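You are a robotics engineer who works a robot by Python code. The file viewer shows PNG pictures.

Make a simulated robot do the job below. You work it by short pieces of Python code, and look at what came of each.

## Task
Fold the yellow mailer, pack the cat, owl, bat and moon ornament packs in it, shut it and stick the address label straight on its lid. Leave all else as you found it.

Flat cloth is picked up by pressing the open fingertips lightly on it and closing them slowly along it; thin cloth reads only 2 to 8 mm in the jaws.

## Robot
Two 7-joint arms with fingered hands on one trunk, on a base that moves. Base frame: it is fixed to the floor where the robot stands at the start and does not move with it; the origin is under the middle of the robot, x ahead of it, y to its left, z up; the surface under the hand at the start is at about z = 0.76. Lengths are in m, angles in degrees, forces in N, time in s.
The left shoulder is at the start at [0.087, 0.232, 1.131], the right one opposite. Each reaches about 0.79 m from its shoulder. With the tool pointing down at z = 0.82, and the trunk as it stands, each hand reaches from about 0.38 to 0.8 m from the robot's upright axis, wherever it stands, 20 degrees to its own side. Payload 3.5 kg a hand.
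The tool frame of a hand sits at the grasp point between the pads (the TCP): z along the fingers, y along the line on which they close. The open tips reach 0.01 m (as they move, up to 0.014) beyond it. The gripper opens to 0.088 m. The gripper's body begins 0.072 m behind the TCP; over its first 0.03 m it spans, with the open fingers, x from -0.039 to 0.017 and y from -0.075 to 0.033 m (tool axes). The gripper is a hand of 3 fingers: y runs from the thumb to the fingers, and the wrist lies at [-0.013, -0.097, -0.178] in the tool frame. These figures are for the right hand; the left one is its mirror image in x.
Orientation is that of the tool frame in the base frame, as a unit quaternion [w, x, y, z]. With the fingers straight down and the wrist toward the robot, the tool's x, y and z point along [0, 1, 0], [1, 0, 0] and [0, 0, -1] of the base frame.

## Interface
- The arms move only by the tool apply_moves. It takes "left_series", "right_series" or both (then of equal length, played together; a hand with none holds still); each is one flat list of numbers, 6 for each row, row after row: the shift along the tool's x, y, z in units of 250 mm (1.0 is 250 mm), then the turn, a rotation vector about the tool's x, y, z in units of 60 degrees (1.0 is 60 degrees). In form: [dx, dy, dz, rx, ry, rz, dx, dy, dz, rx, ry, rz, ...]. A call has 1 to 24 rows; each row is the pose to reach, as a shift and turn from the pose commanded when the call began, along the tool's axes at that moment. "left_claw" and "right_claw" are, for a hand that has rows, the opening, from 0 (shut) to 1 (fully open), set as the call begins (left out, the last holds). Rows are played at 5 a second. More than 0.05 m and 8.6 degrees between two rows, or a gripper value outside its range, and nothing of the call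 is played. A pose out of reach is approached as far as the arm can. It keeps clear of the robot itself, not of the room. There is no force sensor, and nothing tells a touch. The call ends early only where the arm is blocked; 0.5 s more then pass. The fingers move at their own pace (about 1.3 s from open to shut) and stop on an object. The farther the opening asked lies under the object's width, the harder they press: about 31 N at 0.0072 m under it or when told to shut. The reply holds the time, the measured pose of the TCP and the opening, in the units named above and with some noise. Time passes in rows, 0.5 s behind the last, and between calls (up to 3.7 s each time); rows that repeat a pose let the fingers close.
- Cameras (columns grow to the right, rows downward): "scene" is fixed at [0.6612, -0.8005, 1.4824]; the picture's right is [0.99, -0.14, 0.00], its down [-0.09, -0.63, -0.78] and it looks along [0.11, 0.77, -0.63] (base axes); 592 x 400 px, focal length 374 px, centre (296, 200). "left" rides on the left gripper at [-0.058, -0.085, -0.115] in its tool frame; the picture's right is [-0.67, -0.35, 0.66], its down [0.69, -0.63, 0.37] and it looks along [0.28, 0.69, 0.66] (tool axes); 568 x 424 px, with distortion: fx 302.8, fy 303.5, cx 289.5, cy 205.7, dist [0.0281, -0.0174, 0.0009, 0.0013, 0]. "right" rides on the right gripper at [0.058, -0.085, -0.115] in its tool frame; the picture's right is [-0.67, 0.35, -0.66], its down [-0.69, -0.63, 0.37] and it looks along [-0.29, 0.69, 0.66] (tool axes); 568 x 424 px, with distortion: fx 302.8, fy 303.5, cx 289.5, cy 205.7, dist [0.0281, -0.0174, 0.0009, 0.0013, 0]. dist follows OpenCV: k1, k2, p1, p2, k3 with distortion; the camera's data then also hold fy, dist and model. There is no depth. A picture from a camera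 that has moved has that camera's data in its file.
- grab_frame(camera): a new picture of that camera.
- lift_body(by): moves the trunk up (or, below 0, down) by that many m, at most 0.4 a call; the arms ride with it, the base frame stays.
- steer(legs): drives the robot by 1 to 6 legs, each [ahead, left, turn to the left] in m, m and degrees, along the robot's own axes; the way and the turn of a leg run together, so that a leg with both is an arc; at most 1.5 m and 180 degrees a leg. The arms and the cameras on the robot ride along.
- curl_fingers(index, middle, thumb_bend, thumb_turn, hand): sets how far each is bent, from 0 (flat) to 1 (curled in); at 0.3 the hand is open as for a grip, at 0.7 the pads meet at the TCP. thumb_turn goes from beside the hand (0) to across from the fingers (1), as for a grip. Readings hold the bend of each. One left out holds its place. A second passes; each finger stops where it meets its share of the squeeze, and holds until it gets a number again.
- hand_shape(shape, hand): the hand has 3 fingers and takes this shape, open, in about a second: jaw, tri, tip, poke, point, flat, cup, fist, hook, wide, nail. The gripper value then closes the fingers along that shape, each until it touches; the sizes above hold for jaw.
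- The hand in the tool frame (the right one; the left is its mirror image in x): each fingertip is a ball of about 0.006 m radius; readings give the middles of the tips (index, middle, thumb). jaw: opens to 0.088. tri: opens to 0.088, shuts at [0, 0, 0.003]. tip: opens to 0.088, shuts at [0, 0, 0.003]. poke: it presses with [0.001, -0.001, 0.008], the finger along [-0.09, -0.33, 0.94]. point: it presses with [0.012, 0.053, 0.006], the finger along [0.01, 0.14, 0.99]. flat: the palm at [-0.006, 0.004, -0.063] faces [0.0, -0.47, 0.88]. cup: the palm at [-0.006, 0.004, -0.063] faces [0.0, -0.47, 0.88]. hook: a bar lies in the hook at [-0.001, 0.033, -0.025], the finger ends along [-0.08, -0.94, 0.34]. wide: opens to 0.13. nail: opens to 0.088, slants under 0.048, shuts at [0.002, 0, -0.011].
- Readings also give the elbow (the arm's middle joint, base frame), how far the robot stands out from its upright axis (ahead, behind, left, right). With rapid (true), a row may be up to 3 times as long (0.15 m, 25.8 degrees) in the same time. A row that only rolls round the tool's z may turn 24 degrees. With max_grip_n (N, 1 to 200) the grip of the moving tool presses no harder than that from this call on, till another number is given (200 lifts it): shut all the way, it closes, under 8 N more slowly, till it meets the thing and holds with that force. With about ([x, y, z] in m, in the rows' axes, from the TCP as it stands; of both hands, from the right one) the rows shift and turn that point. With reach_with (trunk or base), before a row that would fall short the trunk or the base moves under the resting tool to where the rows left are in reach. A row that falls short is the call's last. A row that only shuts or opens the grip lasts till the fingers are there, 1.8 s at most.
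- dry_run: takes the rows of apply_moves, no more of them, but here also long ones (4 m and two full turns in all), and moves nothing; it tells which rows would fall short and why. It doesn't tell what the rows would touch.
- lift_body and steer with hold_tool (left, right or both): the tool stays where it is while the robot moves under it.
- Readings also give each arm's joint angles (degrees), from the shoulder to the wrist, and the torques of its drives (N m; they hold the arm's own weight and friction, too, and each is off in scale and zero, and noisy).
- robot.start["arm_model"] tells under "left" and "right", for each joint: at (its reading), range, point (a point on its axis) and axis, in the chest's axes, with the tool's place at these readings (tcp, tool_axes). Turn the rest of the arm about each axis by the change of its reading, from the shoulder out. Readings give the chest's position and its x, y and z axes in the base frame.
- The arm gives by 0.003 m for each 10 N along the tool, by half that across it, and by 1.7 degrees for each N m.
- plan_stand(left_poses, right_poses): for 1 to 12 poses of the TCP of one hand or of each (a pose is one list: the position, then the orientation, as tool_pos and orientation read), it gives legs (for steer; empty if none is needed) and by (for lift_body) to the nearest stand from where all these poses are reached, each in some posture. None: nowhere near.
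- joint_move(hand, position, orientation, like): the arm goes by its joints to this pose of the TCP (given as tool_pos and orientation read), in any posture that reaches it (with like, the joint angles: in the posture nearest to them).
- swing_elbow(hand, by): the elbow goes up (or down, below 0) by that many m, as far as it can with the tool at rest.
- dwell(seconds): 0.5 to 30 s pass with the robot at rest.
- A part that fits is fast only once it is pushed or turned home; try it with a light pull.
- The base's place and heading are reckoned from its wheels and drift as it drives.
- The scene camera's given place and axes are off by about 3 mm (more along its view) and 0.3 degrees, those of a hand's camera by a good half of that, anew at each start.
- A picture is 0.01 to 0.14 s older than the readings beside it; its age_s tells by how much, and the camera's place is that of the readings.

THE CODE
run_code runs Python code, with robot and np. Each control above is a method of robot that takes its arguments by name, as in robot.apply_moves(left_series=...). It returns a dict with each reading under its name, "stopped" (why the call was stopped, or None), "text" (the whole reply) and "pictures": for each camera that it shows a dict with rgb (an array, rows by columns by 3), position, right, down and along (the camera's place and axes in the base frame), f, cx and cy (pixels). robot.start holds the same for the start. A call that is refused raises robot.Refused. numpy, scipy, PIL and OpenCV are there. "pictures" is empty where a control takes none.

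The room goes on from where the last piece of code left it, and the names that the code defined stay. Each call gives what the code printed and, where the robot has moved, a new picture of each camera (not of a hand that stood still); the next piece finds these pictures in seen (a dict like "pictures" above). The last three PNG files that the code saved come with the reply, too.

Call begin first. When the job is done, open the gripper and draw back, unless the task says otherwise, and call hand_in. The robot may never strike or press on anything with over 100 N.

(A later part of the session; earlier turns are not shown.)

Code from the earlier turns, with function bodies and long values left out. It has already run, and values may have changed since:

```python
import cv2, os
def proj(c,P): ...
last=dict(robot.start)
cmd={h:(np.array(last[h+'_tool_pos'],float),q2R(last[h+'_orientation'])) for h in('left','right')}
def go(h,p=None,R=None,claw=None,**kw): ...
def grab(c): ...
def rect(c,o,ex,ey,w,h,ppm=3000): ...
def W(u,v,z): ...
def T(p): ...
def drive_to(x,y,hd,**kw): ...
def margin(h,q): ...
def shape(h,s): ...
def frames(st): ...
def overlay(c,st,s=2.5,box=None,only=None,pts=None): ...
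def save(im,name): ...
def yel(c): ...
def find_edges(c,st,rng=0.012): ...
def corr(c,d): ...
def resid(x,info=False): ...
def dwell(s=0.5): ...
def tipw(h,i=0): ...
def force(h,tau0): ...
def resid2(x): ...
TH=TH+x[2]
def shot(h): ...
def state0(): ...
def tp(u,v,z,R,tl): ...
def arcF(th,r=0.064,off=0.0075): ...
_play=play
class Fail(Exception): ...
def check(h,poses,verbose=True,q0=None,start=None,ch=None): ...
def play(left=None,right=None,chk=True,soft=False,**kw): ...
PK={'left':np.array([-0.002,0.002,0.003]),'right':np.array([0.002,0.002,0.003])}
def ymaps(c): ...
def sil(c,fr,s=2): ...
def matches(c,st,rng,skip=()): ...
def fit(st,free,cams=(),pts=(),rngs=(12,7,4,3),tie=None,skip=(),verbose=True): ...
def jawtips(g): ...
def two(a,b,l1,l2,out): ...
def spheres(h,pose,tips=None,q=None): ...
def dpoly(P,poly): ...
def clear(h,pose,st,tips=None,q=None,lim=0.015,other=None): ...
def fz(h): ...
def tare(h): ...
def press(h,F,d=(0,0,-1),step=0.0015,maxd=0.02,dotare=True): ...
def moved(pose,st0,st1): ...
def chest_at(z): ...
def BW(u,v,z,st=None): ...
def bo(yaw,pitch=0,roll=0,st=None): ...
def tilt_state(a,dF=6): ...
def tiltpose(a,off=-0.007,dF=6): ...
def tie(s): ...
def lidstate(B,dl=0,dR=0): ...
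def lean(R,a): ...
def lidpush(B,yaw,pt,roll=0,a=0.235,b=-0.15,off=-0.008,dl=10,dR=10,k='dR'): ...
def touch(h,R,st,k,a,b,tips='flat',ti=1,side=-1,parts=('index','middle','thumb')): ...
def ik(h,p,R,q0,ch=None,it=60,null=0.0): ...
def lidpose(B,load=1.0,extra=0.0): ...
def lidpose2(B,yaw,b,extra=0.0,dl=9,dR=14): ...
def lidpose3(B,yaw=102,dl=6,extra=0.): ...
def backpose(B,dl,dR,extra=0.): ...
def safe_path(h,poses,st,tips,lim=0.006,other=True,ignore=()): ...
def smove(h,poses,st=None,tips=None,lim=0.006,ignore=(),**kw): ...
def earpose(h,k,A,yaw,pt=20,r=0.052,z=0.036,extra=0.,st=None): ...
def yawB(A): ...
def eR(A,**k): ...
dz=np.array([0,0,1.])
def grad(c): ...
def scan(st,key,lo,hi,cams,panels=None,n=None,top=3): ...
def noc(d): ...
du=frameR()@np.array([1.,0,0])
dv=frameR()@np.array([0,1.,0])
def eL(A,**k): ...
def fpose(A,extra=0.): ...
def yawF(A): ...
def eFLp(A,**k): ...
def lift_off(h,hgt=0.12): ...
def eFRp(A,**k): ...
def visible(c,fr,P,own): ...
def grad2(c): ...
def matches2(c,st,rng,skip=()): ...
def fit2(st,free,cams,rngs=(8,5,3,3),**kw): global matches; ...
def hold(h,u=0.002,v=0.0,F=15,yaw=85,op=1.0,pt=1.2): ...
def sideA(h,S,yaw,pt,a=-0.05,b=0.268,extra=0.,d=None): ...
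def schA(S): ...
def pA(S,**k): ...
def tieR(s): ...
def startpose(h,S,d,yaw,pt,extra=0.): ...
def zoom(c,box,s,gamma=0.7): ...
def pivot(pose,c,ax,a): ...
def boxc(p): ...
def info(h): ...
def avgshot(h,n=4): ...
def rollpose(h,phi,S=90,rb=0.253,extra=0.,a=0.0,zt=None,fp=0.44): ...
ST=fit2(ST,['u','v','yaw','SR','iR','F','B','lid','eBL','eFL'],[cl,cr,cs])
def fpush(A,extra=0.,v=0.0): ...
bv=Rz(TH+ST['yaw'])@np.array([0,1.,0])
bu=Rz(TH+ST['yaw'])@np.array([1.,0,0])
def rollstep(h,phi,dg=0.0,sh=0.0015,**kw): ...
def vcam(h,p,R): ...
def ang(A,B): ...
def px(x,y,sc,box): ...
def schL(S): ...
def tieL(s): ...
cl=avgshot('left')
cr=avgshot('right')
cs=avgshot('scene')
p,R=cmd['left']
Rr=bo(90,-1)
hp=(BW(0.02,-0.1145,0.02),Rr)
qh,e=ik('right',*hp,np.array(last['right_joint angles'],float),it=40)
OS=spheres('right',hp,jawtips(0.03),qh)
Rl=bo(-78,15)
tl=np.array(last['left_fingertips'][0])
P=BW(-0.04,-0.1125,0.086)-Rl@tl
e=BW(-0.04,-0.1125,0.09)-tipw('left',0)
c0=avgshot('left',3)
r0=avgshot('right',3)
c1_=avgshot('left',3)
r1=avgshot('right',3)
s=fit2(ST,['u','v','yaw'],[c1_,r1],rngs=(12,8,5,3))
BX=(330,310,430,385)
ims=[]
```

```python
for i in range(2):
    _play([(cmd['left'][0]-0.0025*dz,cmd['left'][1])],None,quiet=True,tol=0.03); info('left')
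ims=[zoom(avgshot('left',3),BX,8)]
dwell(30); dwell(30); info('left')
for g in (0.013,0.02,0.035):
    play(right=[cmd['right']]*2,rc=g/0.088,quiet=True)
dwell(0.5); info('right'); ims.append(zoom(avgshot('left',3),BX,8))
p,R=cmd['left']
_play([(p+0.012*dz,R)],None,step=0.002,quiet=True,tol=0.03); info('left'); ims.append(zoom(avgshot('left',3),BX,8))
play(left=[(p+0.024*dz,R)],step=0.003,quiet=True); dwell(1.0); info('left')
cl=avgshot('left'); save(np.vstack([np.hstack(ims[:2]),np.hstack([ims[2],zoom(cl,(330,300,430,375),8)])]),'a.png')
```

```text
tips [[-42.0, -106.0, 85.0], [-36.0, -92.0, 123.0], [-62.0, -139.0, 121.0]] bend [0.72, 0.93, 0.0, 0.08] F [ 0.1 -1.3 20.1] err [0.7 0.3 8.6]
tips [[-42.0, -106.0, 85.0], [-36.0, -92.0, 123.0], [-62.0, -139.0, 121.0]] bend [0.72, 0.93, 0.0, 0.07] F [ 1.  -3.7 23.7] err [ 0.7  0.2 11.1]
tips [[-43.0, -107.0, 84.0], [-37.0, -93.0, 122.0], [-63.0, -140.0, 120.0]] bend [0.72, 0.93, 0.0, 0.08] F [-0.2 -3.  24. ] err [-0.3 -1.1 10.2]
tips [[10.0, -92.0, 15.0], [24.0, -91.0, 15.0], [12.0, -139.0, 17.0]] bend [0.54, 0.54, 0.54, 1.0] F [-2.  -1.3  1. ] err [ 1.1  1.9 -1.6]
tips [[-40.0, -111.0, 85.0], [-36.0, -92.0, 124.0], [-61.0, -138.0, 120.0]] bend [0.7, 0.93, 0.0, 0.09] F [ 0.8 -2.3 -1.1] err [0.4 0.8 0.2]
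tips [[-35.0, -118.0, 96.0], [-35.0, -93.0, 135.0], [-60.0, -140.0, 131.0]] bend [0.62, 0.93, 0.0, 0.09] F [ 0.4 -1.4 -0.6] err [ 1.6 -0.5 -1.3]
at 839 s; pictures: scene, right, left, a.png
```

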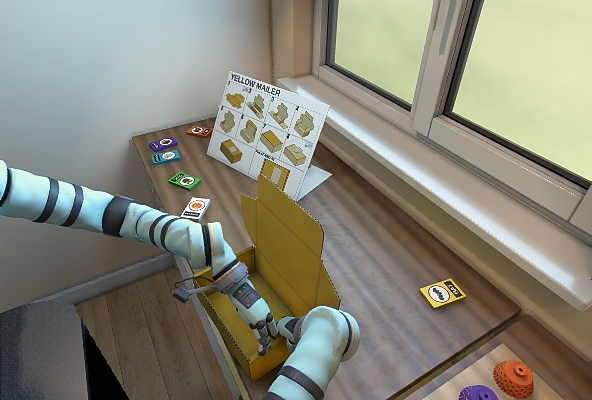

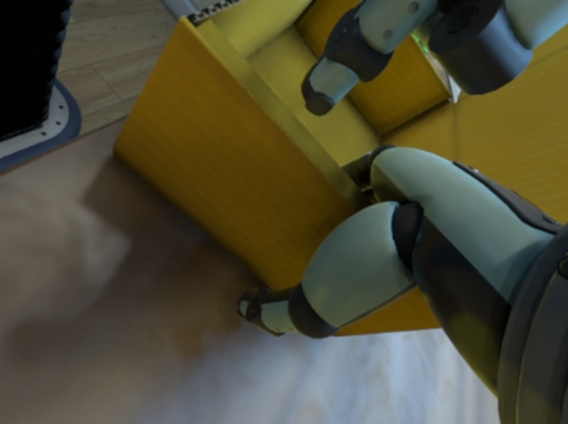

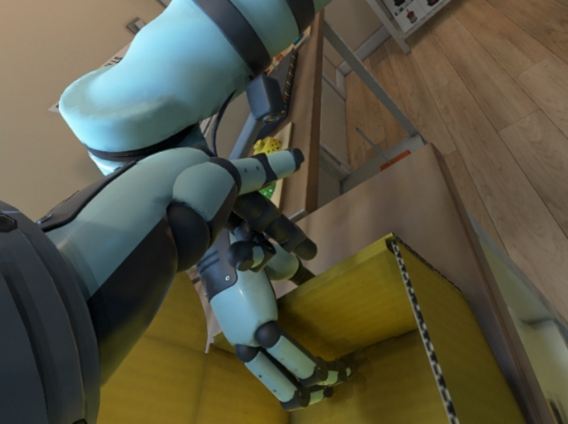

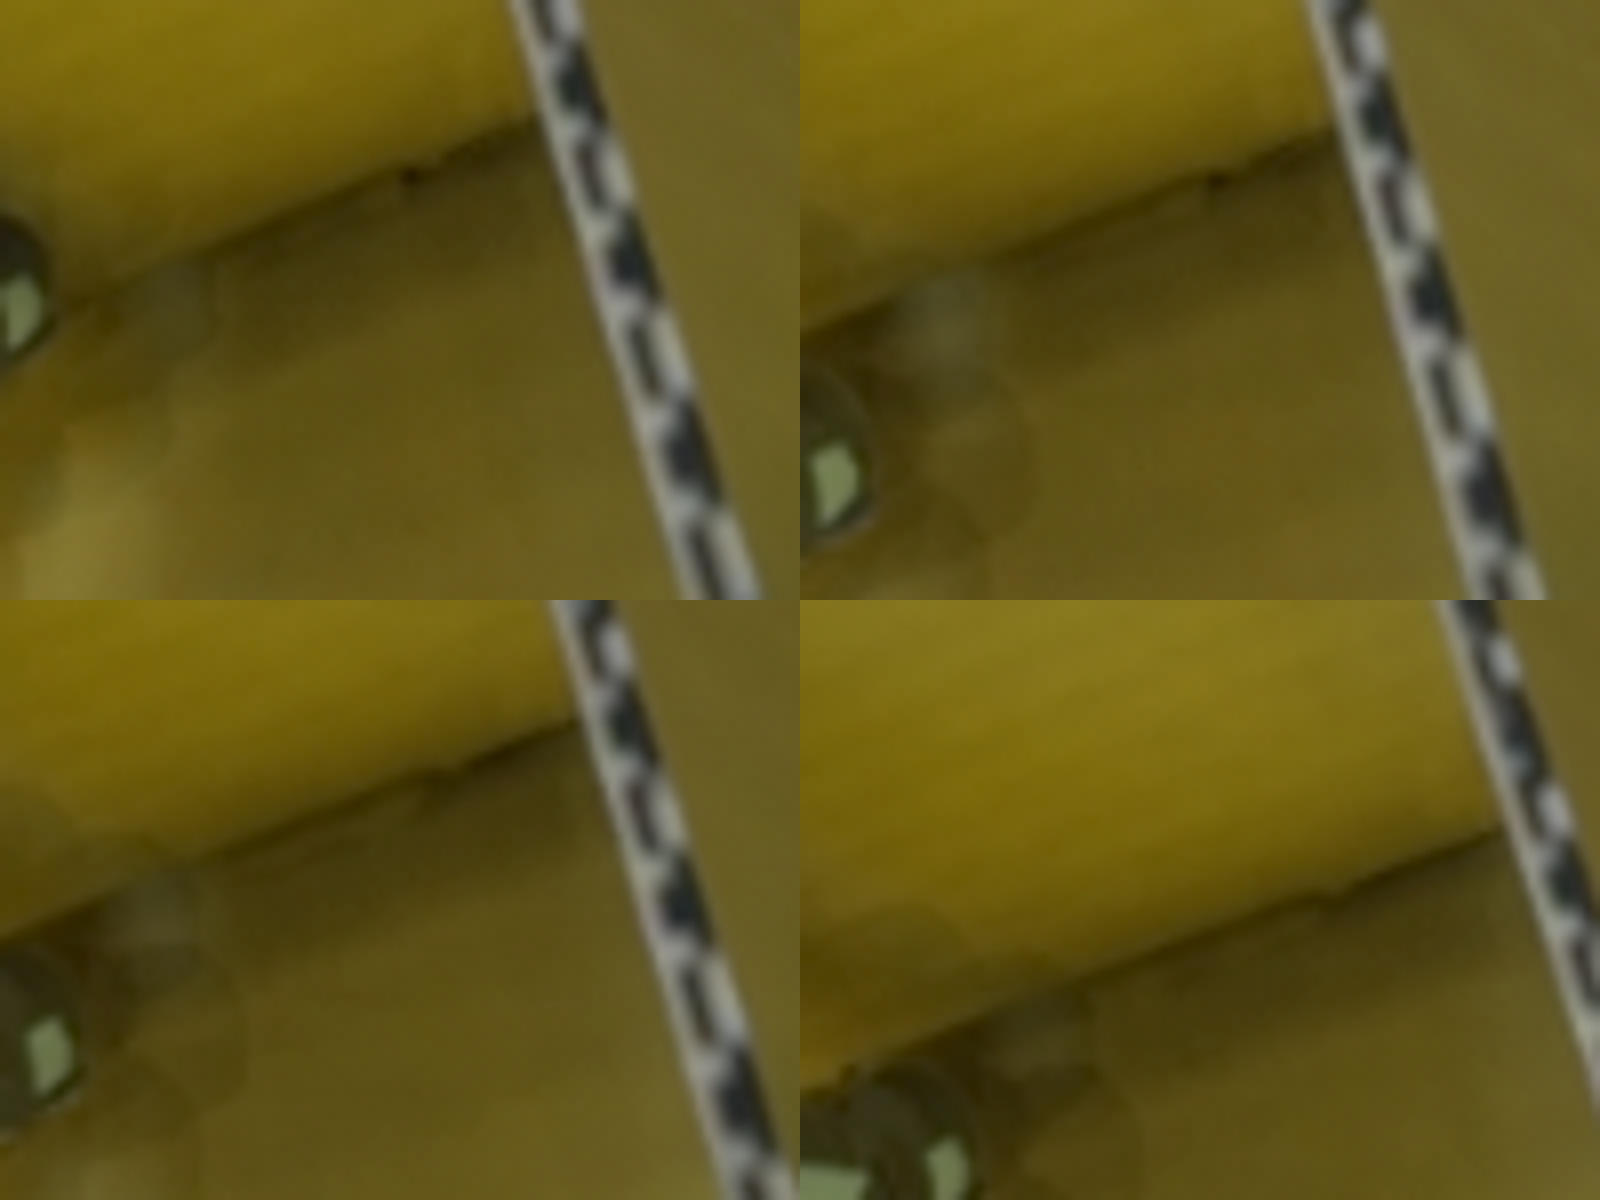

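```python
tl=np.array(last['left_fingertips'])*[-1,1,1]
smove('left',[(cmd['left'][0]+0.025*dz+0.01*bv,cmd['left'][1]),(BW(0.0,0.0,0.115),bo(-85,20))],tips=tl,quiet=True)
p,R=cmd['right']; play(right=[(p+0.09*dz,R)],step=0.012,quiet=True); dwell(0.5)
cl=avgshot('left',6); cr=avgshot('right',6); cs=avgshot('scene')
s=fit2(ST,['u','v','yaw','B','lid'],[cl,cr,cs],rngs=(8,6,4,3)); ST.update({k:s[k] for k in('u','v','yaw')})
def wallview(c,sg,ppm=9000):
    # floor-plane rectification next to a side wall; rows = v towards the wall
    return rect(c,BW(-0.075*1,sg*0.135,0),bu,-sg*bv,0.15,0.045,ppm)
def gam(im,g=0.6):
    im=im.astype(float); lo,hi=np.percentile(im.mean(2),[0.5,99]); return (255*np.clip((im-lo*0.5)/(hi*1.3-lo*0.5),0,1)**g).astype(np.uint8)
save(np.vstack([gam(wallview(cl,-1)),gam(wallview(cr,1))]),'a.png'); save(np.hstack([overlay(cl,s,1.5),overlay(cr,s,1.5)]),'b.png')
```

```text
fit n=791 med 0.82 u=-54.5(0.1) v=-20.5(0.2) yaw=8.3(0.1) B=88.4(0.4) lid=-3.5(0.6)
at 844 s; pictures: scene, right, left, a.png, b.png
```

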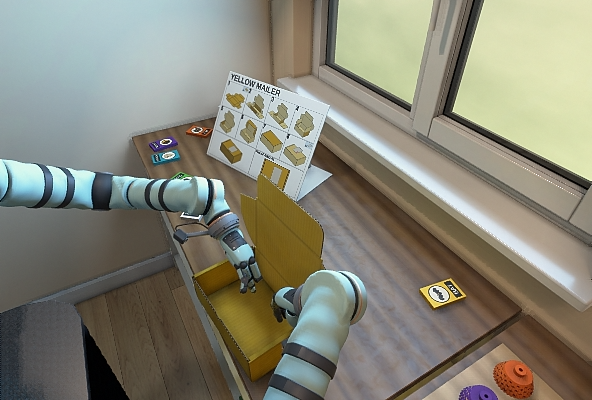

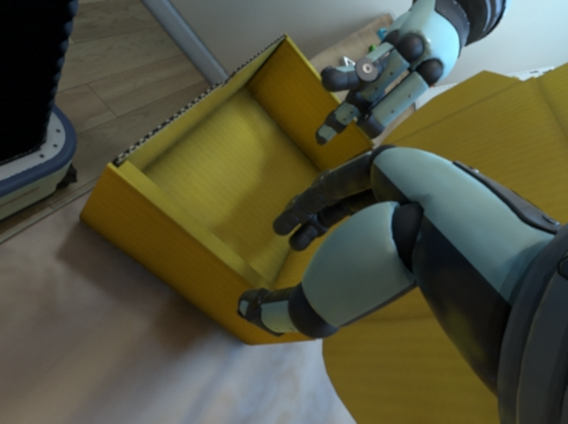

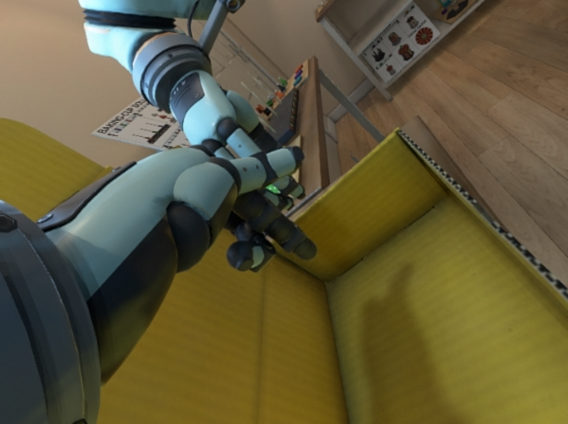

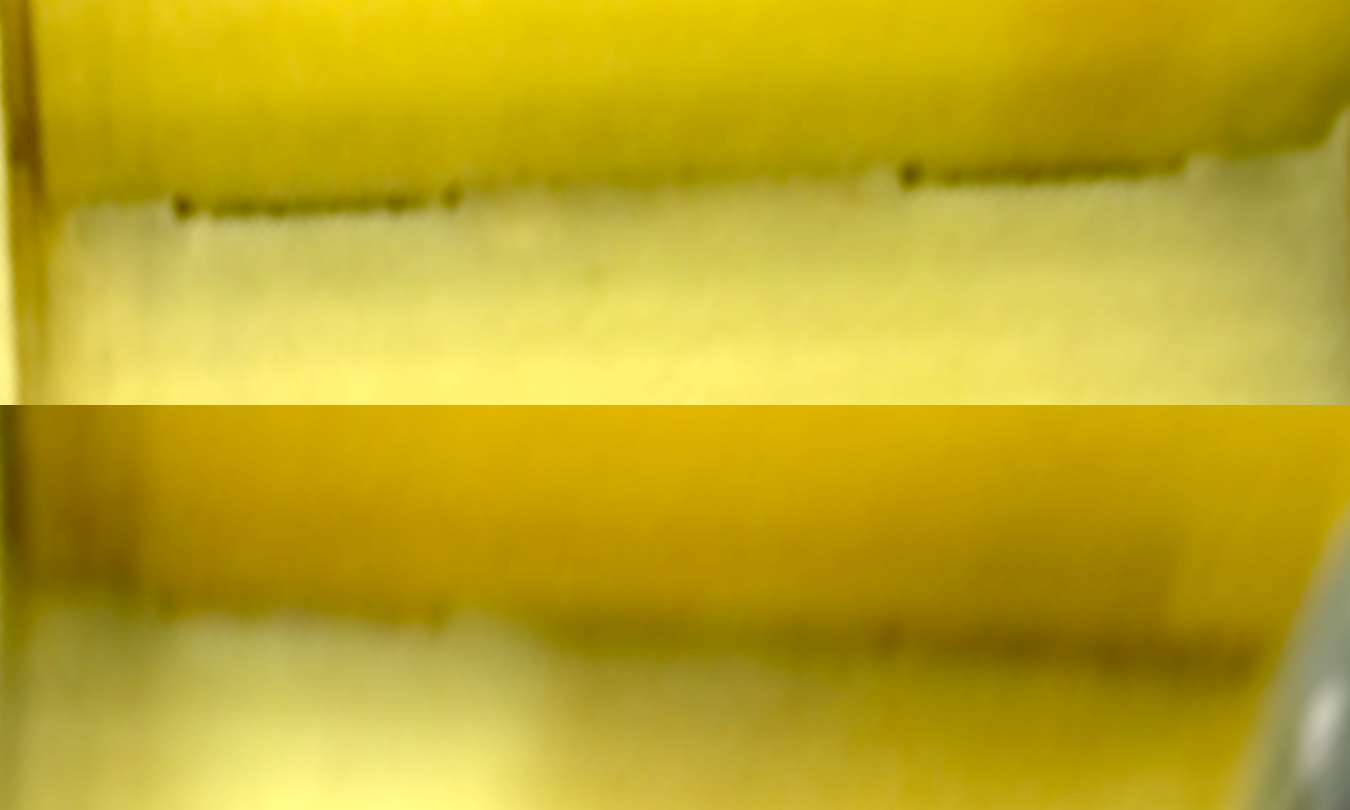

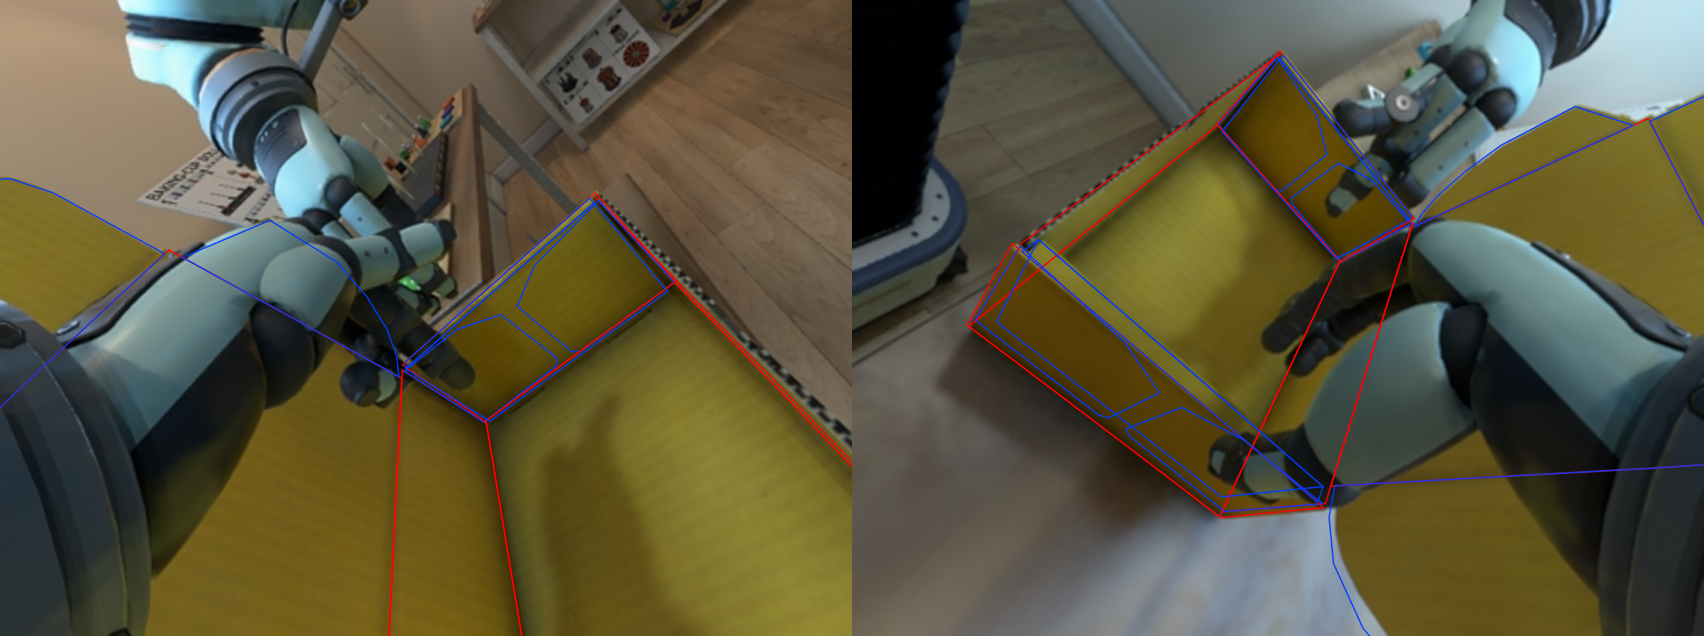

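```python
smove('left',[(BW(-0.01,0.06,0.14),bo(-88,10)),(BW(0.0,0.1165,0.125),bo(-90,0))],tips=tl,quiet=True)
shape('left','jaw'); play(left=[cmd['left']]*3,right=[(BW(0.0,-0.1165,0.11),bo(90,0))]*3,lc=0.045/0.088,rc=0.045/0.088,quiet=True); dwell(1.0)
print(last['left_fingertips'],last['right_fingertips'])
safe_path('left',[(BW(0,0.1165,0.022),bo(-90,0))],ST,jawtips(0.045),0.004); safe_path('right',[(BW(0,-0.1165,0.022),bo(90,0))],ST,jawtips(0.045),0.004,ignore=('dR',))
play(left=[(BW(0,0.1165,0.022),bo(-90,0))],right=[(BW(0,-0.1165,0.022),bo(90,0))],step=0.012,quiet=True); dwell(0.5)
cl=avgshot('left',6); cr=avgshot('right',6)
def spineview(c,sg): return rect(c,BW(-0.085,sg*0.095,0.079),bu,sg*bv,0.06,0.035,14000)
save(np.hstack([gam(spineview(cl,1),1),gam(spineview(cr,-1),1)]),'a.png'); print(boxc(cl['position']),boxc(cr['position']))
save(np.vstack([gam(wallview(cl,-1)),gam(wallview(cr,1))]),'b.png')
```

```text
left jaw [0.3, 0.35, 0.0, 0.0] [[0.0006, 0.0502, 0.001], [0.0098, 0.0439, 0.0035], [-0.0238, 0.0389, -0.0295]] 0.0328
[[-0.0005, 0.0344, 0.0025], [0.0104, 0.0287, 0.003], [-0.0207, 0.0392, -0.0293]] [[0.0054, 0.0278, 0.0028], [-0.0092, 0.0284, 0.0035], [0.0004, -0.0294, 0.0025]]
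[-0.05665392  0.19950209  0.13849249] [-0.05846114 -0.20240801  0.13561674]
at 855 s; pictures: scene, right, left, a.png, b.png
```

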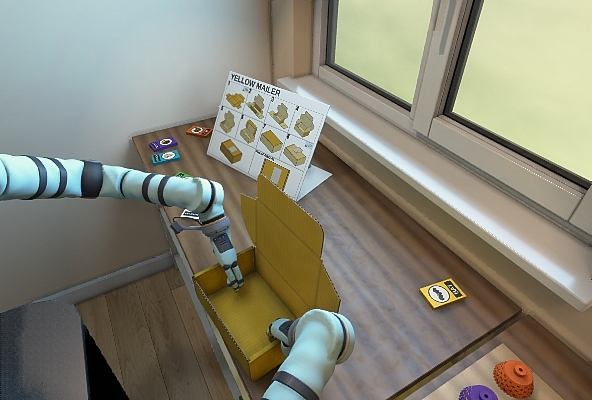

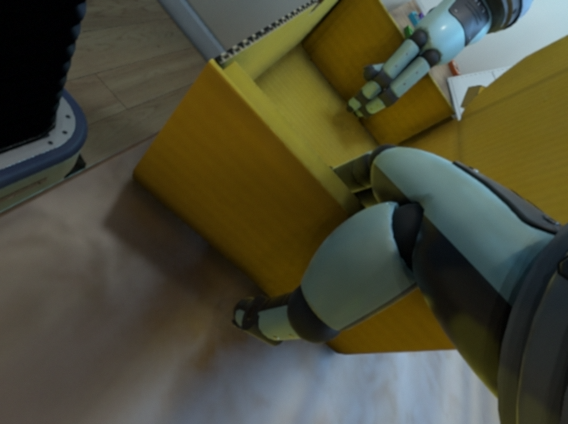

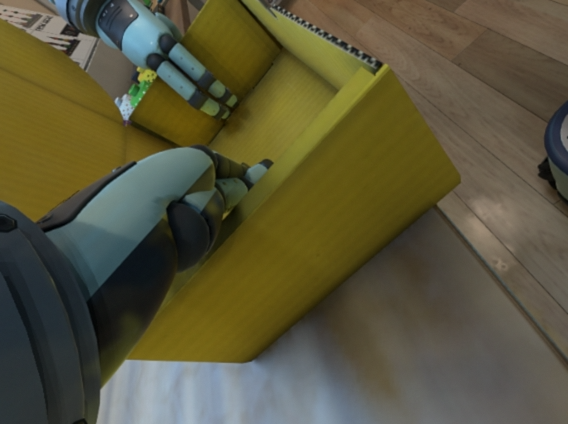

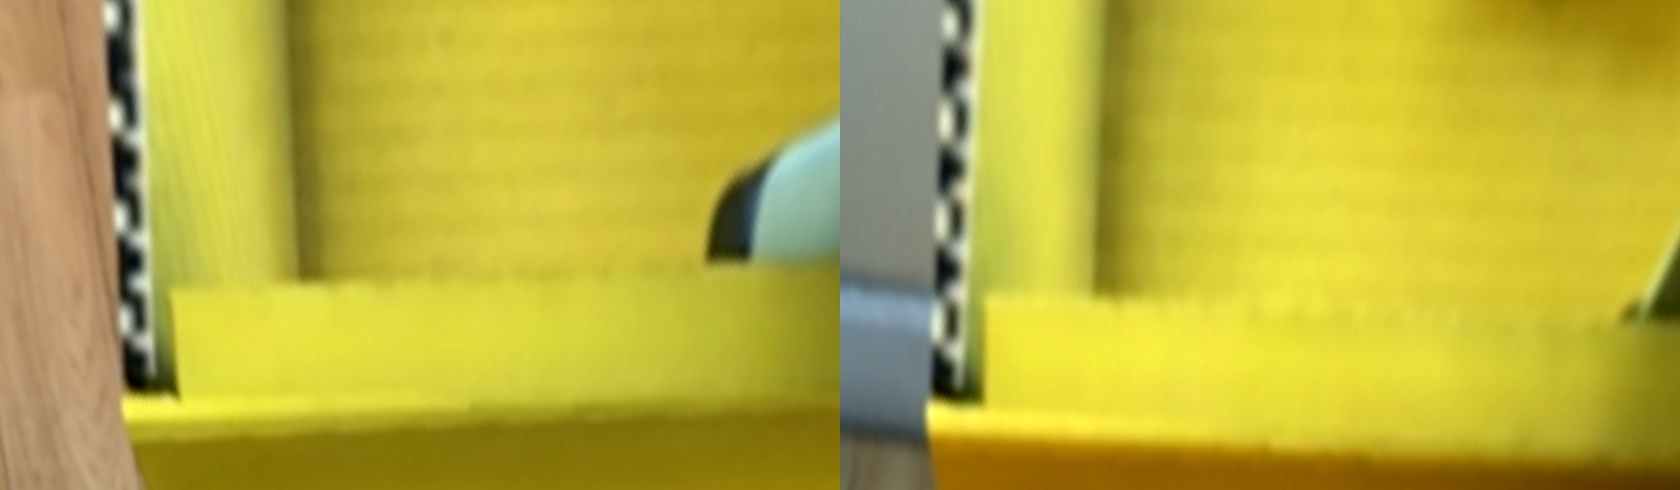

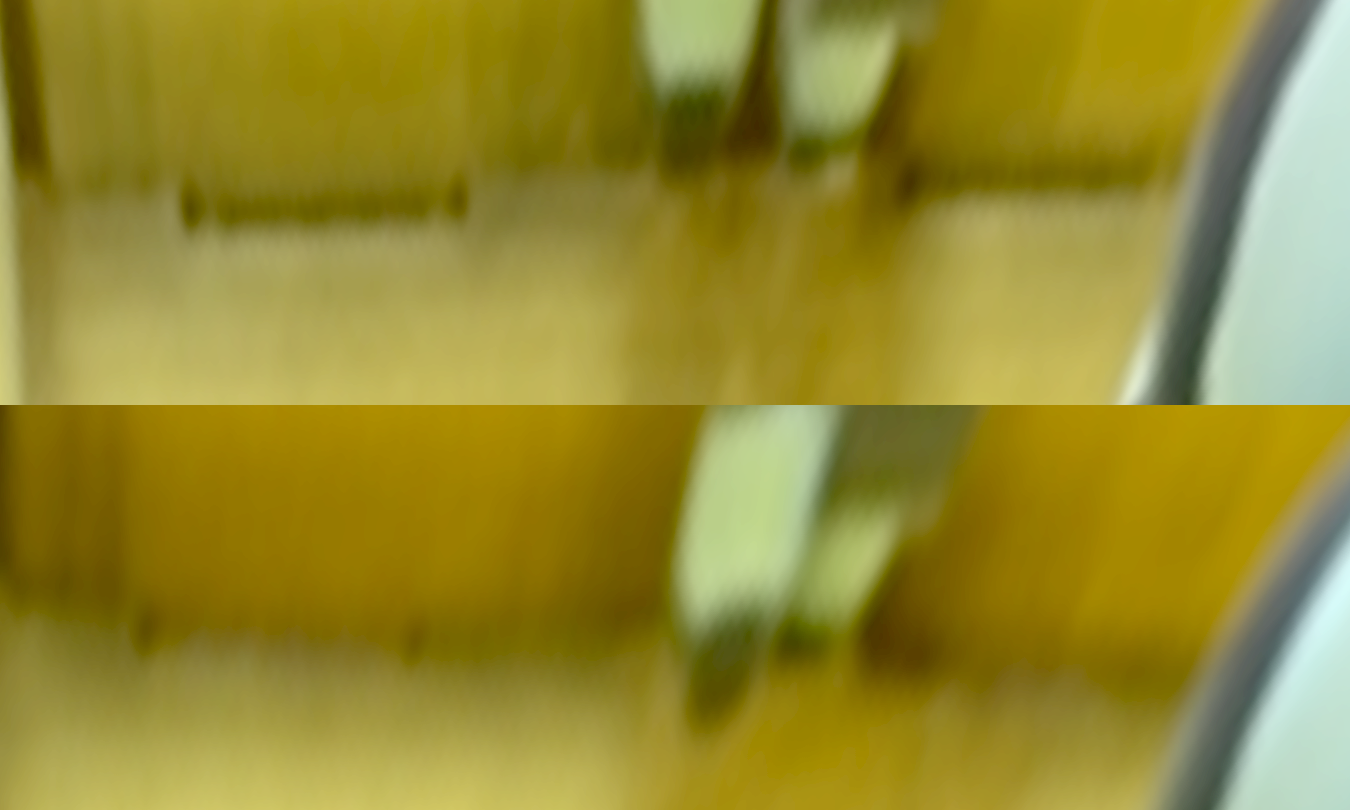

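```python
s=fit2(ST,['u','v','yaw','B','lid'],[cl,cr,avgshot('scene')],rngs=(8,6,4,3)); ST.update({k:s[k] for k in('u','v','yaw','B','lid')})
play(left=[(cmd['left'][0]+0.10*dz,cmd['left'][1]),(BW(-0.13,0.13,0.15),bo(-45,20))],right=[(cmd['right'][0]+0.10*dz,cmd['right'][1]),(BW(-0.13,-0.13,0.15),bo(45,20))],step=0.02,dang=6,quiet=True)
shape('left','flat'); dwell(1.5); shape('left','jaw'); dwell(1.5); print(last['left_fingertips'],last['left_bend'])
shape('left','point'); shape('right','point'); dwell(2.0); print(last['left_fingertips'],last['right_fingertips'])
```

```text
fit n=861 med 0.84 u=-55.7(0.1) v=-18.4(0.2) yaw=8.6(0.1) B=87.7(0.3) lid=-3.0(0.5)
check left min margin 1 at [ 20.  56. -29. 143.  54. -72.  48.] max err 0.1254 end [ 12.  52. -27. 143.  45. -77.  54.]
Traceback (most recent call last):
  File "code140", line 2, in <module>
    play(left=[(cmd['left'][0]+0.10*dz,cmd['left'][1]),(BW(-0.13,0.13,0.15),bo(-45,20))],right=[(cmd['right'][0]+0.10*dz,cmd['right'][1]),(BW(-0.13,-0.13,0.15),bo(45,20))],step=0.02,dang=6,quiet=True)
    ~~~~^^^^^^^^^^^^^^^^^^^^^^^^^^^^^^^^^^^^^^^^^^^^^^^^^^^^^^^^^^^^^^^^^^^^^^^^^^^^^^^^^^^^^^^^^^^^^^^^^^^^^^^^^^^^^^^^^^^^^^^^^^^^^^^^^^^^^^^^^^^^^^^^^^^^^^^^^^^^^^^^^^^^^^^^^^^^^^^^^^^^^^^^^^^^^^^^
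  File "code24", line 20, in play
    if not ok: check(h,[(np.asarray(p,float),R) for p,R in v]); raise Fail('pre-check '+h)
                                                                ^^^^^^^^^^^^^^^^^^^^^^^^^^
Fail: pre-check left
at 857 s; pictures: none, as the robot has not moved
```

```python
play(left=[(cmd['left'][0]+0.12*dz,cmd['left'][1])],right=[(cmd['right'][0]+0.12*dz,cmd['right'][1])],step=0.02,dang=6,quiet=True)
shape('left','flat'); dwell(1.5); shape('left','jaw'); dwell(1.5); print(last['left_fingertips'],last['left_bend'])
shape('left','point'); shape('right','point'); dwell(2.0); print(last['left_fingertips'],last['right_fingertips']); print(last['text'])
```

```text
left flat [0.06, 0.02, 0.33, 0.22] [[-0.0087, 0.076, -0.0164], [0.0094, 0.0874, -0.0136], [-0.0407, 0.0399, -0.0334]] 0.0809
left jaw [0.31, 0.28, 0.33, 0.86] [[-0.0046, 0.0479, 0.0036], [0.0085, 0.0526, 0.0028], [-0.0094, -0.0407, 0.0037]] 0.0825
[[-0.0049, 0.0486, 0.0034], [0.0087, 0.05, 0.0022], [0.0005, -0.0497, 0.0008]] [0.3, 0.3, 0.35, 0.97]
left point [0.28, 0.96, 1.0, 0.57] [[-0.011, 0.0534, -0.0004], [0.0077, -0.0062, -0.0426], [-0.0155, 0.0277, -0.0225]] 0.0002
right point [0.26, 0.98, 0.98, 0.61] [[0.0121, 0.0566, -0.0021], [-0.0079, -0.0066, -0.0465], [0.0153, 0.0278, -0.0218]] 0.0001
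[[-0.011, 0.0534, -0.0004], [0.008, -0.0059, -0.0485], [-0.0153, 0.0262, -0.0229]] [[0.0121, 0.0518, 0.0011], [-0.0076, -0.006, -0.0474], [0.0155, 0.0261, -0.0232]]
time_s: 870.9
left_tool_pos: [0.5868, -0.223, 0.9039]
left_orientation: [0.003, 0.97, 0.244, -0.001]
left_finger_gap: 0.0806
left_shape: point
left_bend: [0.29, 1.0, 0.99, 0.87]
left_fingertips: [[-0.011, 0.0534, -0.0004], [0.008, -0.0059, -0.0485], [-0.0153, 0.0262, -0.0229]]
left_joint angles: [53.9, 52.2, -39.2, 104.2, 112.1, -83.3, -7.0]
left_joint torques: [11.86, 5.03, 4.95, 1.93, 0.06, 0.42, -0.03]
left_elbow: [0.2992, -0.0065, 1.0305]
right_tool_pos: [0.6972, -0.4288, 0.9047]
right_orientation: [-0.003, -0.24, 0.971, -0.001]
right_finger_gap: 0.0803
right_shape: point
right_bend: [0.29, 1.0, 0.97, 0.87]
right_fingertips: [[0.0121, 0.0518, 0.0011], [-0.0076, -0.006, -0.0474], [0.0155, 0.0261, -0.0232]]
right_joint angles: [56.5, 35.6, -28.9, 86.4, 120.2, -108.4, -17.8]
right_joint torques: [10.83, 4.81, 5.98, 3.32, 0.34, 0.3, 0.06]
right_elbow: [0.5965, -0.7325, 0.9974]
trunk travel left (down, up): [-0.221, 0.234]
robot x, y, heading: [0.1788, -0.5044, 19.9]
stands out: [0.59, 0.257, 0.504, 0.435]
chest position: [0.1983, -0.4963, 1.1436]
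chest axes: [[0.93, 0.3361, -0.1491], [-0.3399, 0.9405, -0.0002], [0.1401, 0.0509, 0.9888]]
at 871 s; pictures: scene, right, left
```

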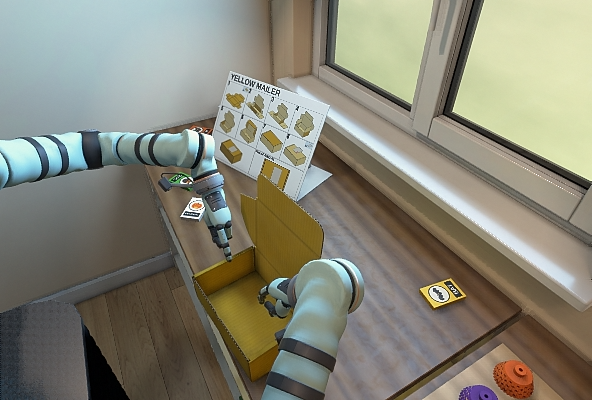

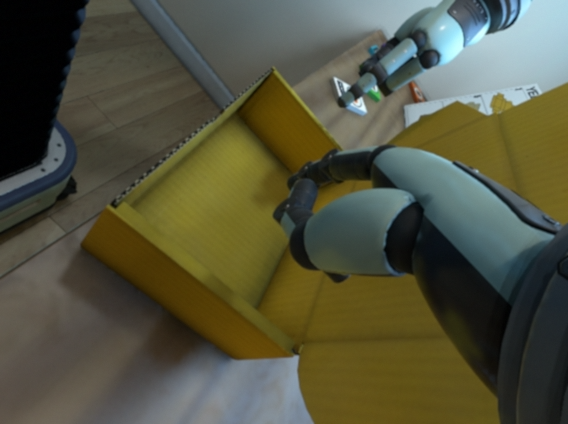

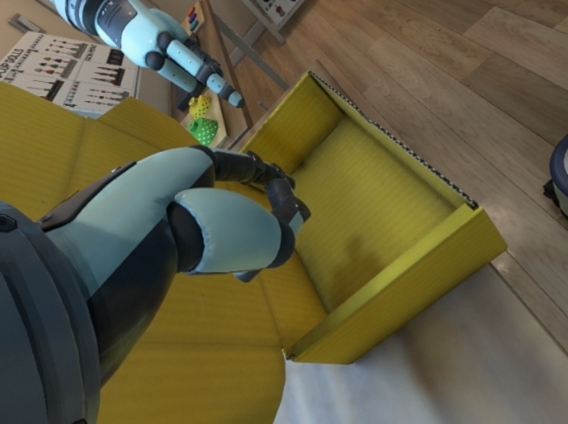

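```python
def fpushpose(h,st,v,z=0.03,yaw=68,pt=22,extra=0.):
    sg=1 if h=='left' else -1
    po,nd,who,at=touch(h,bo(-sg*yaw,pt,st=st),st,'F',-0.076-z,v,tips='point',ti=0); return (po[0]-frames(st)['F'][0][:,2]*extra,po[1]),who,at
S1=dict(ST,u=-0.02,v=-0.02,yaw=2.0)
for h,v in(('left',0.08),('right',-0.08)):
    for yw in(68,55):
      for st_ in(ST,S1):
        po,who,at=fpushpose(h,st_,v,yaw=yw); q,e=ik(h,*po,np.array(last[h+'_joint angles'],float),it=80,null=0.1)
        print(h,yw,who,at.round(3),clear(h,po,st_,'point',q,0.015),q.round(0),'%.4f'%e,round(margin(h,q)))
```

```text
left 68 middle [-0.118  0.121] {'middle-SL': -2, 'middle-F': 0, 'middle-eFL': 0, 'index-F': 4, 'middle-pL': 6, 'middle-iL': 6, 'palm-SL': 8, 'palm-pL': 9, 'palm-F': 11, 'index-SL': 11, 'palm-eFL': 12, 'index-eFL': 12, 'index-iL': 12, 'index-pL': 14} [  9.  47. -30. 119.  74. -40. -18.] 0.0000 25
left 68 middle [-0.118  0.121] {'middle-SL': -2, 'middle-F': 0, 'middle-eFL': 0, 'index-F': 4, 'middle-pL': 6, 'middle-iL': 6, 'palm-SL': 8, 'palm-pL': 9, 'palm-F': 11, 'index-SL': 11, 'palm-eFL': 12, 'index-eFL': 12, 'index-iL': 12, 'index-pL': 14} [ 17.  43. -26. 106.  95. -51. -35.] 0.0000 38
left 55 index [-0.106  0.08 ] {'index-F': 0, 'middle-SL': 3, 'middle-F': 5, 'middle-eFL': 5, 'middle-iL': 10, 'middle-pL': 11, 'palm-SL': 12, 'index-iL': 14, 'index-eFL': 15, 'palm-pL': 15} [  2.  41. -29. 125.  47. -42.   6.] 0.0000 19
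left 55 index [-0.106  0.08 ] {'index-F': 0, 'middle-SL': 3, 'middle-F': 5, 'middle-eFL': 5, 'middle-iL': 10, 'middle-pL': 11, 'palm-SL': 12, 'index-iL': 14, 'index-eFL': 15, 'palm-pL': 15} [ 13.  44. -29. 114.  69. -40. -12.] 0.0000 30
right 68 middle [-0.118 -0.121] {'middle-SR': -2, 'middle-F': 0, 'middle-eFR': 0, 'index-F': 4, 'middle-pR': 6, 'middle-iR': 6, 'palm-SR': 8, 'palm-pR': 9, 'palm-F': 11, 'index-SR': 11, 'palm-eFR': 12, 'index-eFR': 12, 'index-iR': 12, 'index-pR': 14} [ 15.  30. -14. 102. 103. -78. -39.] 0.0000 42
right 68 middle [-0.118 -0.121] {'middle-SR': -2, 'middle-F': 0, 'middle-eFR': 0, 'index-F': 4, 'middle-pR': 6, 'middle-iR': 6, 'palm-SR': 8, 'palm-pR': 9, 'palm-F': 11, 'index-SR': 11, 'palm-eFR': 12, 'index-eFR': 12, 'index-iR': 12, 'index-pR': 14} [ 16.  28. -14. 102.  95. -72. -35.] 0.0000 42
right 55 index [-0.106 -0.08 ] {'index-F': 0, 'middle-SR': 3, 'middle-F': 5, 'middle-eFR': 5, 'middle-iR': 10, 'middle-pR': 11, 'palm-SR': 12, 'index-iR': 14, 'index-eFR': 15, 'palm-pR': 15} [  8.  30. -14. 111.  87. -66. -30.] 0.0000 33
right 55 index [-0.106 -0.08 ] {'index-F': 0, 'middle-SR': 3, 'middle-F': 5, 'middle-eFR': 5, 'middle-iR': 10, 'middle-pR': 11, 'palm-SR': 12, 'index-iR': 14, 'index-eFR': 15, 'palm-pR': 15} [  9.  28. -15. 111.  78. -61. -23.] 0.0000 33
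at 871 s; pictures: none, as the robot has not moved
```

```python
def both(fn): return dict(left=fn('left'),right=fn('right'))
VV={'left':0.075,'right':-0.075}
def pre(h):
    po=fpushpose(h,ST,VV[h],0.04,50,22,0.012)[0]; return [(po[0]+0.10*dz,po[1]),po]
for h in VV: safe_path(h,pre(h),ST,'point',0.004)
play(**both(pre),quiet=True)
def lerp(a,b,t): return {k:a[k]+(b[k]-a[k])*t for k in a}
play(**both(lambda h:[fpushpose(h,lerp(ST,S1,t),VV[h],0.04,50,22,0.0)[0] for t in np.linspace(0,1,6)]),step=0.005,quiet=True); dwell(0.5)
def post(h):
    po=fpushpose(h,S1,VV[h],0.04,50,22,0.012)[0]; return [po,(po[0]+0.12*dz,po[1])]
play(**both(post),step=0.02,quiet=True)
cl=avgshot('left'); cr=avgshot('right'); cs=avgshot('scene')
s=fit2(S1,['u','v','yaw'],[cl,cr,cs],rngs=(14,10,6,4)); s=fit2(s,['u','v','yaw','F','B','lid','dL','dR','tuck'],[cl,cr,cs],rngs=(4,3,3))
save(np.hstack([overlay(cl,s,1.5),overlay(cr,s,1.5)]),'b.png'); save(overlay(cs,s,4,(160,150,400,390)),'a.png')
```

```text
check left min margin 1 at [ 10.  49. -28. 143.  43. -64.  40.] max err 0.0277 end [  3.  44. -35. 130.  29. -44.  27.]
Traceback (most recent call last):
  File "code143", line 6, in <module>
    play(**both(pre),quiet=True)
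    ~~~~^^^^^^^^^^^^^^^^^^^^^^^^
  File "code24", line 20, in play
    if not ok: check(h,[(np.asarray(p,float),R) for p,R in v]); raise Fail('pre-check '+h)
                                                                ^^^^^^^^^^^^^^^^^^^^^^^^^^
Fail: pre-check left
at 871 s; pictures: none, as the robot has not moved
```

```python
tgt=W(-0.655,-0.03,0); print(T(np.r_[last['robot x, y, heading'][:2],0]))
drive_to(tgt[0],tgt[1],TH+1.0)
cl=avgshot('left'); cr=avgshot('right')
s=fit2(ST,['u','v','yaw'],[cl,cr],rngs=(10,6,4,3)); ST.update({k:s[k] for k in('u','v','yaw')})
for h in VV: safe_path(h,pre(h),ST,'point',0.004)
play(**both(pre),quiet=True)
def lerp(a,b,t): return {k:a[k]+(b[k]-a[k])*t for k in a}
play(**both(lambda h:[fpushpose(h,lerp(ST,S1,t),VV[h],0.04,50,22,0.0)[0] for t in np.linspace(0,1,6)]),step=0.005,quiet=True); dwell(0.5)
def post(h):
    po=fpushpose(h,S1,VV[h],0.04,50,22,0.012)[0]; return [po,(po[0]+0.12*dz,po[1])]
play(**both(post),step=0.02,quiet=True)
cl=avgshot('left'); cr=avgshot('right'); cs=avgshot('scene')
s=fit2(S1,['u','v','yaw'],[cl,cr],rngs=(14,10,6,4)); s=fit2(s,['u','v','yaw','F','B','lid','dL','dR','tuck'],[cl,cr],rngs=(4,3,3))
save(np.hstack([overlay(cl,s,1.5),overlay(cr,s,1.5)]),'b.png'); save(overlay(cs,s,4,(160,150,400,390)),'a.png')
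```

```text
[-0.55083828 -0.03024754 -0.764     ]
None [0.0831, -0.5383, 20.6] [0.59, 0.255, 0.504, 0.435]
fit n=400 med 0.87 u=-58.3(0.1) v=-19.8(0.2) yaw=8.5(0.1)
fit n=835 med 0.84 u=-22.0(0.1) v=-14.1(0.1) yaw=2.2(0.1)
fit n=834 med 0.63 u=-21.9(0.2) v=-14.1(0.1) yaw=2.3(0.1) F=89.8(0.2) B=85.3(0.7) lid=0.7(1.2) dL=-2.7(0.9) dR=10.1(1.4) tuck=0.3(1.6)
at 882 s; pictures: scene, right, left, b.png, a.png
```

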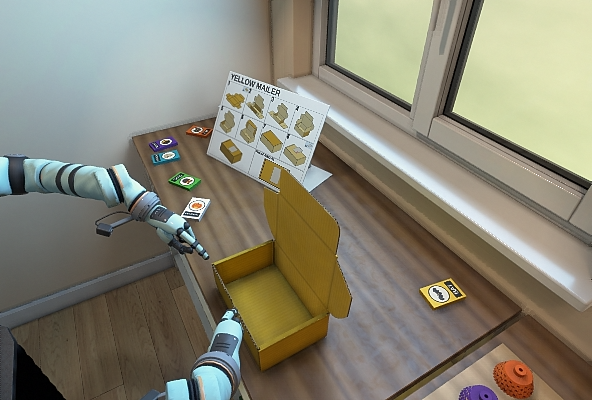

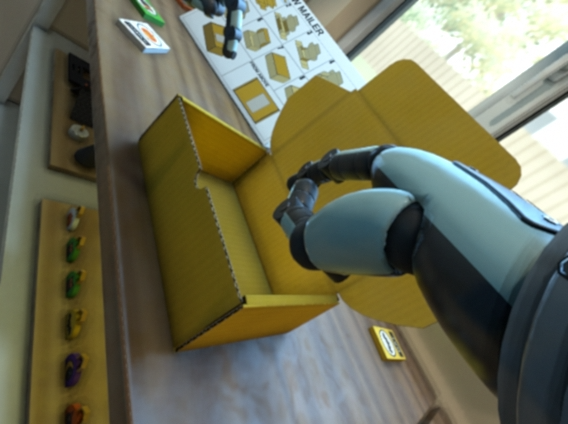

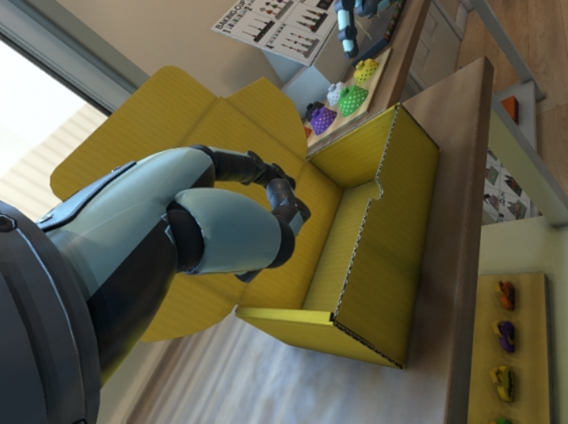

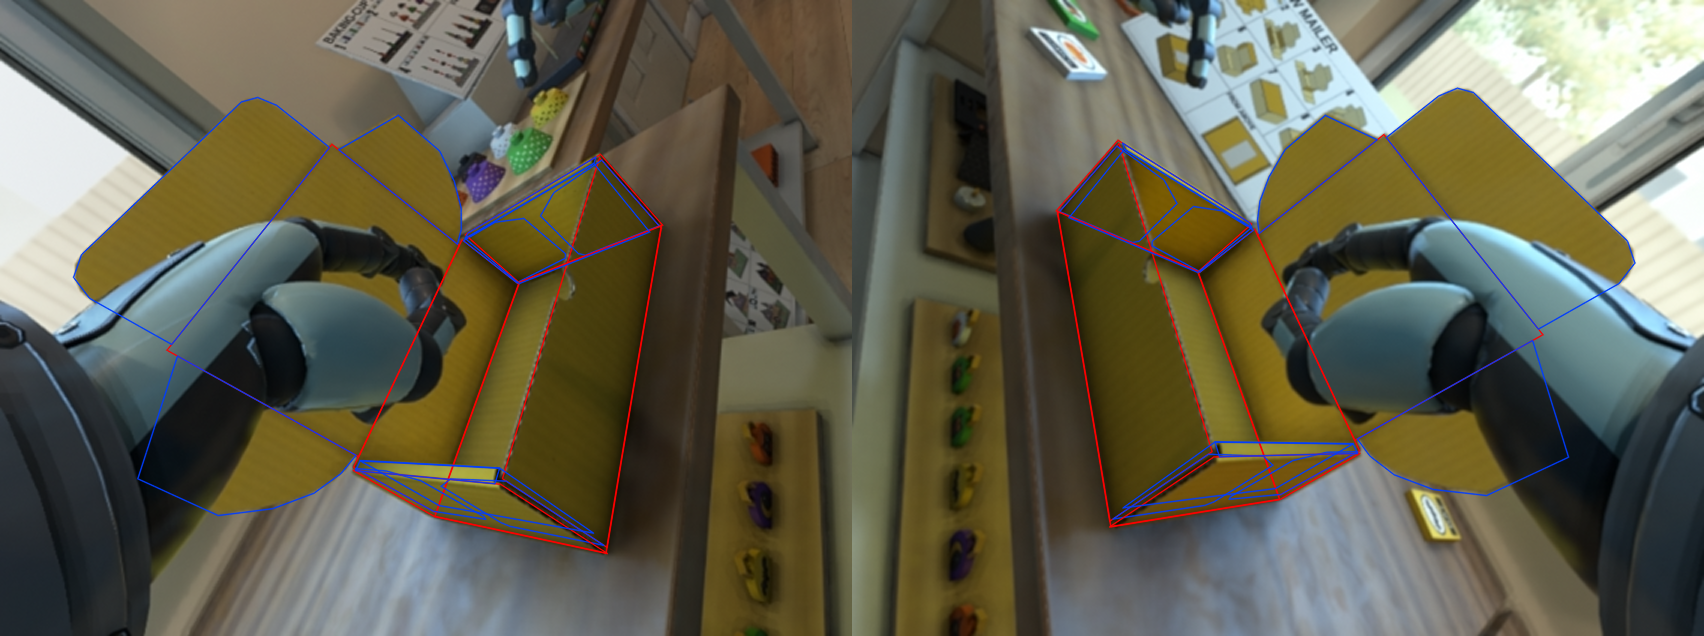

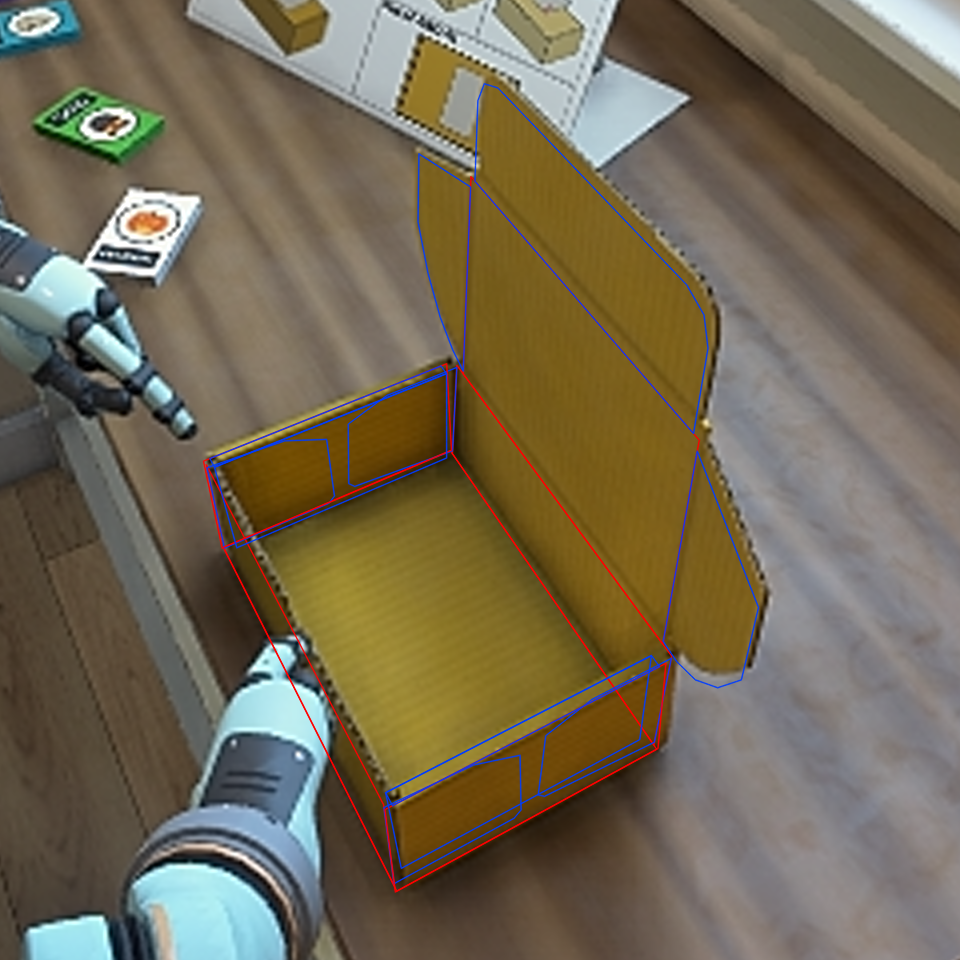

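```python
ST.update({k:s[k] for k in('u','v','yaw','F','B','lid','dL','dR','tuck')})
cs=avgshot('scene',8)
print(PK)
def tview(c,u0,v0,z,half=0.08,ppm=5000,grid=0.02):
    im=rect(c,W(u0+half,v0+half,z),-dv,-du,2*half,2*half,ppm).copy()
    for k in np.arange(np.ceil((u0-half)/grid),np.floor((u0+half)/grid)+1):
        y=int((u0+half-k*grid)*ppm); cv2.line(im,(0,y),(12,y),(255,0,0),1); cv2.putText(im,'%.2f'%(k*grid),(14,y+4),0,0.4,(255,0,0),1,cv2.LINE_AA)
    for k in np.arange(np.ceil((v0-half)/grid),np.floor((v0+half)/grid)+1):
        x=int((v0+half-k*grid)*ppm); cv2.line(im,(x,0),(x,12),(255,0,0),1); cv2.putText(im,'%.2f'%(k*grid),(x-14,24),0,0.4,(255,0,0),1,cv2.LINE_AA)
    return im
ims=[tview(cs,u0,v0,0.014,0.08,3600) for u0,v0 in[(0.355,-0.16),(-0.06,0.563),(-0.065,0.83),(0.087,0.856),(-0.065,0.416),(-0.085,0.73)]]
save(np.vstack([np.hstack(ims[:3]),np.hstack(ims[3:])]),'a.png')
```

```text
{'left': array([-0.002,  0.002,  0.003]), 'right': array([0.002, 0.002, 0.003])}
at 882 s; pictures: a.png
```

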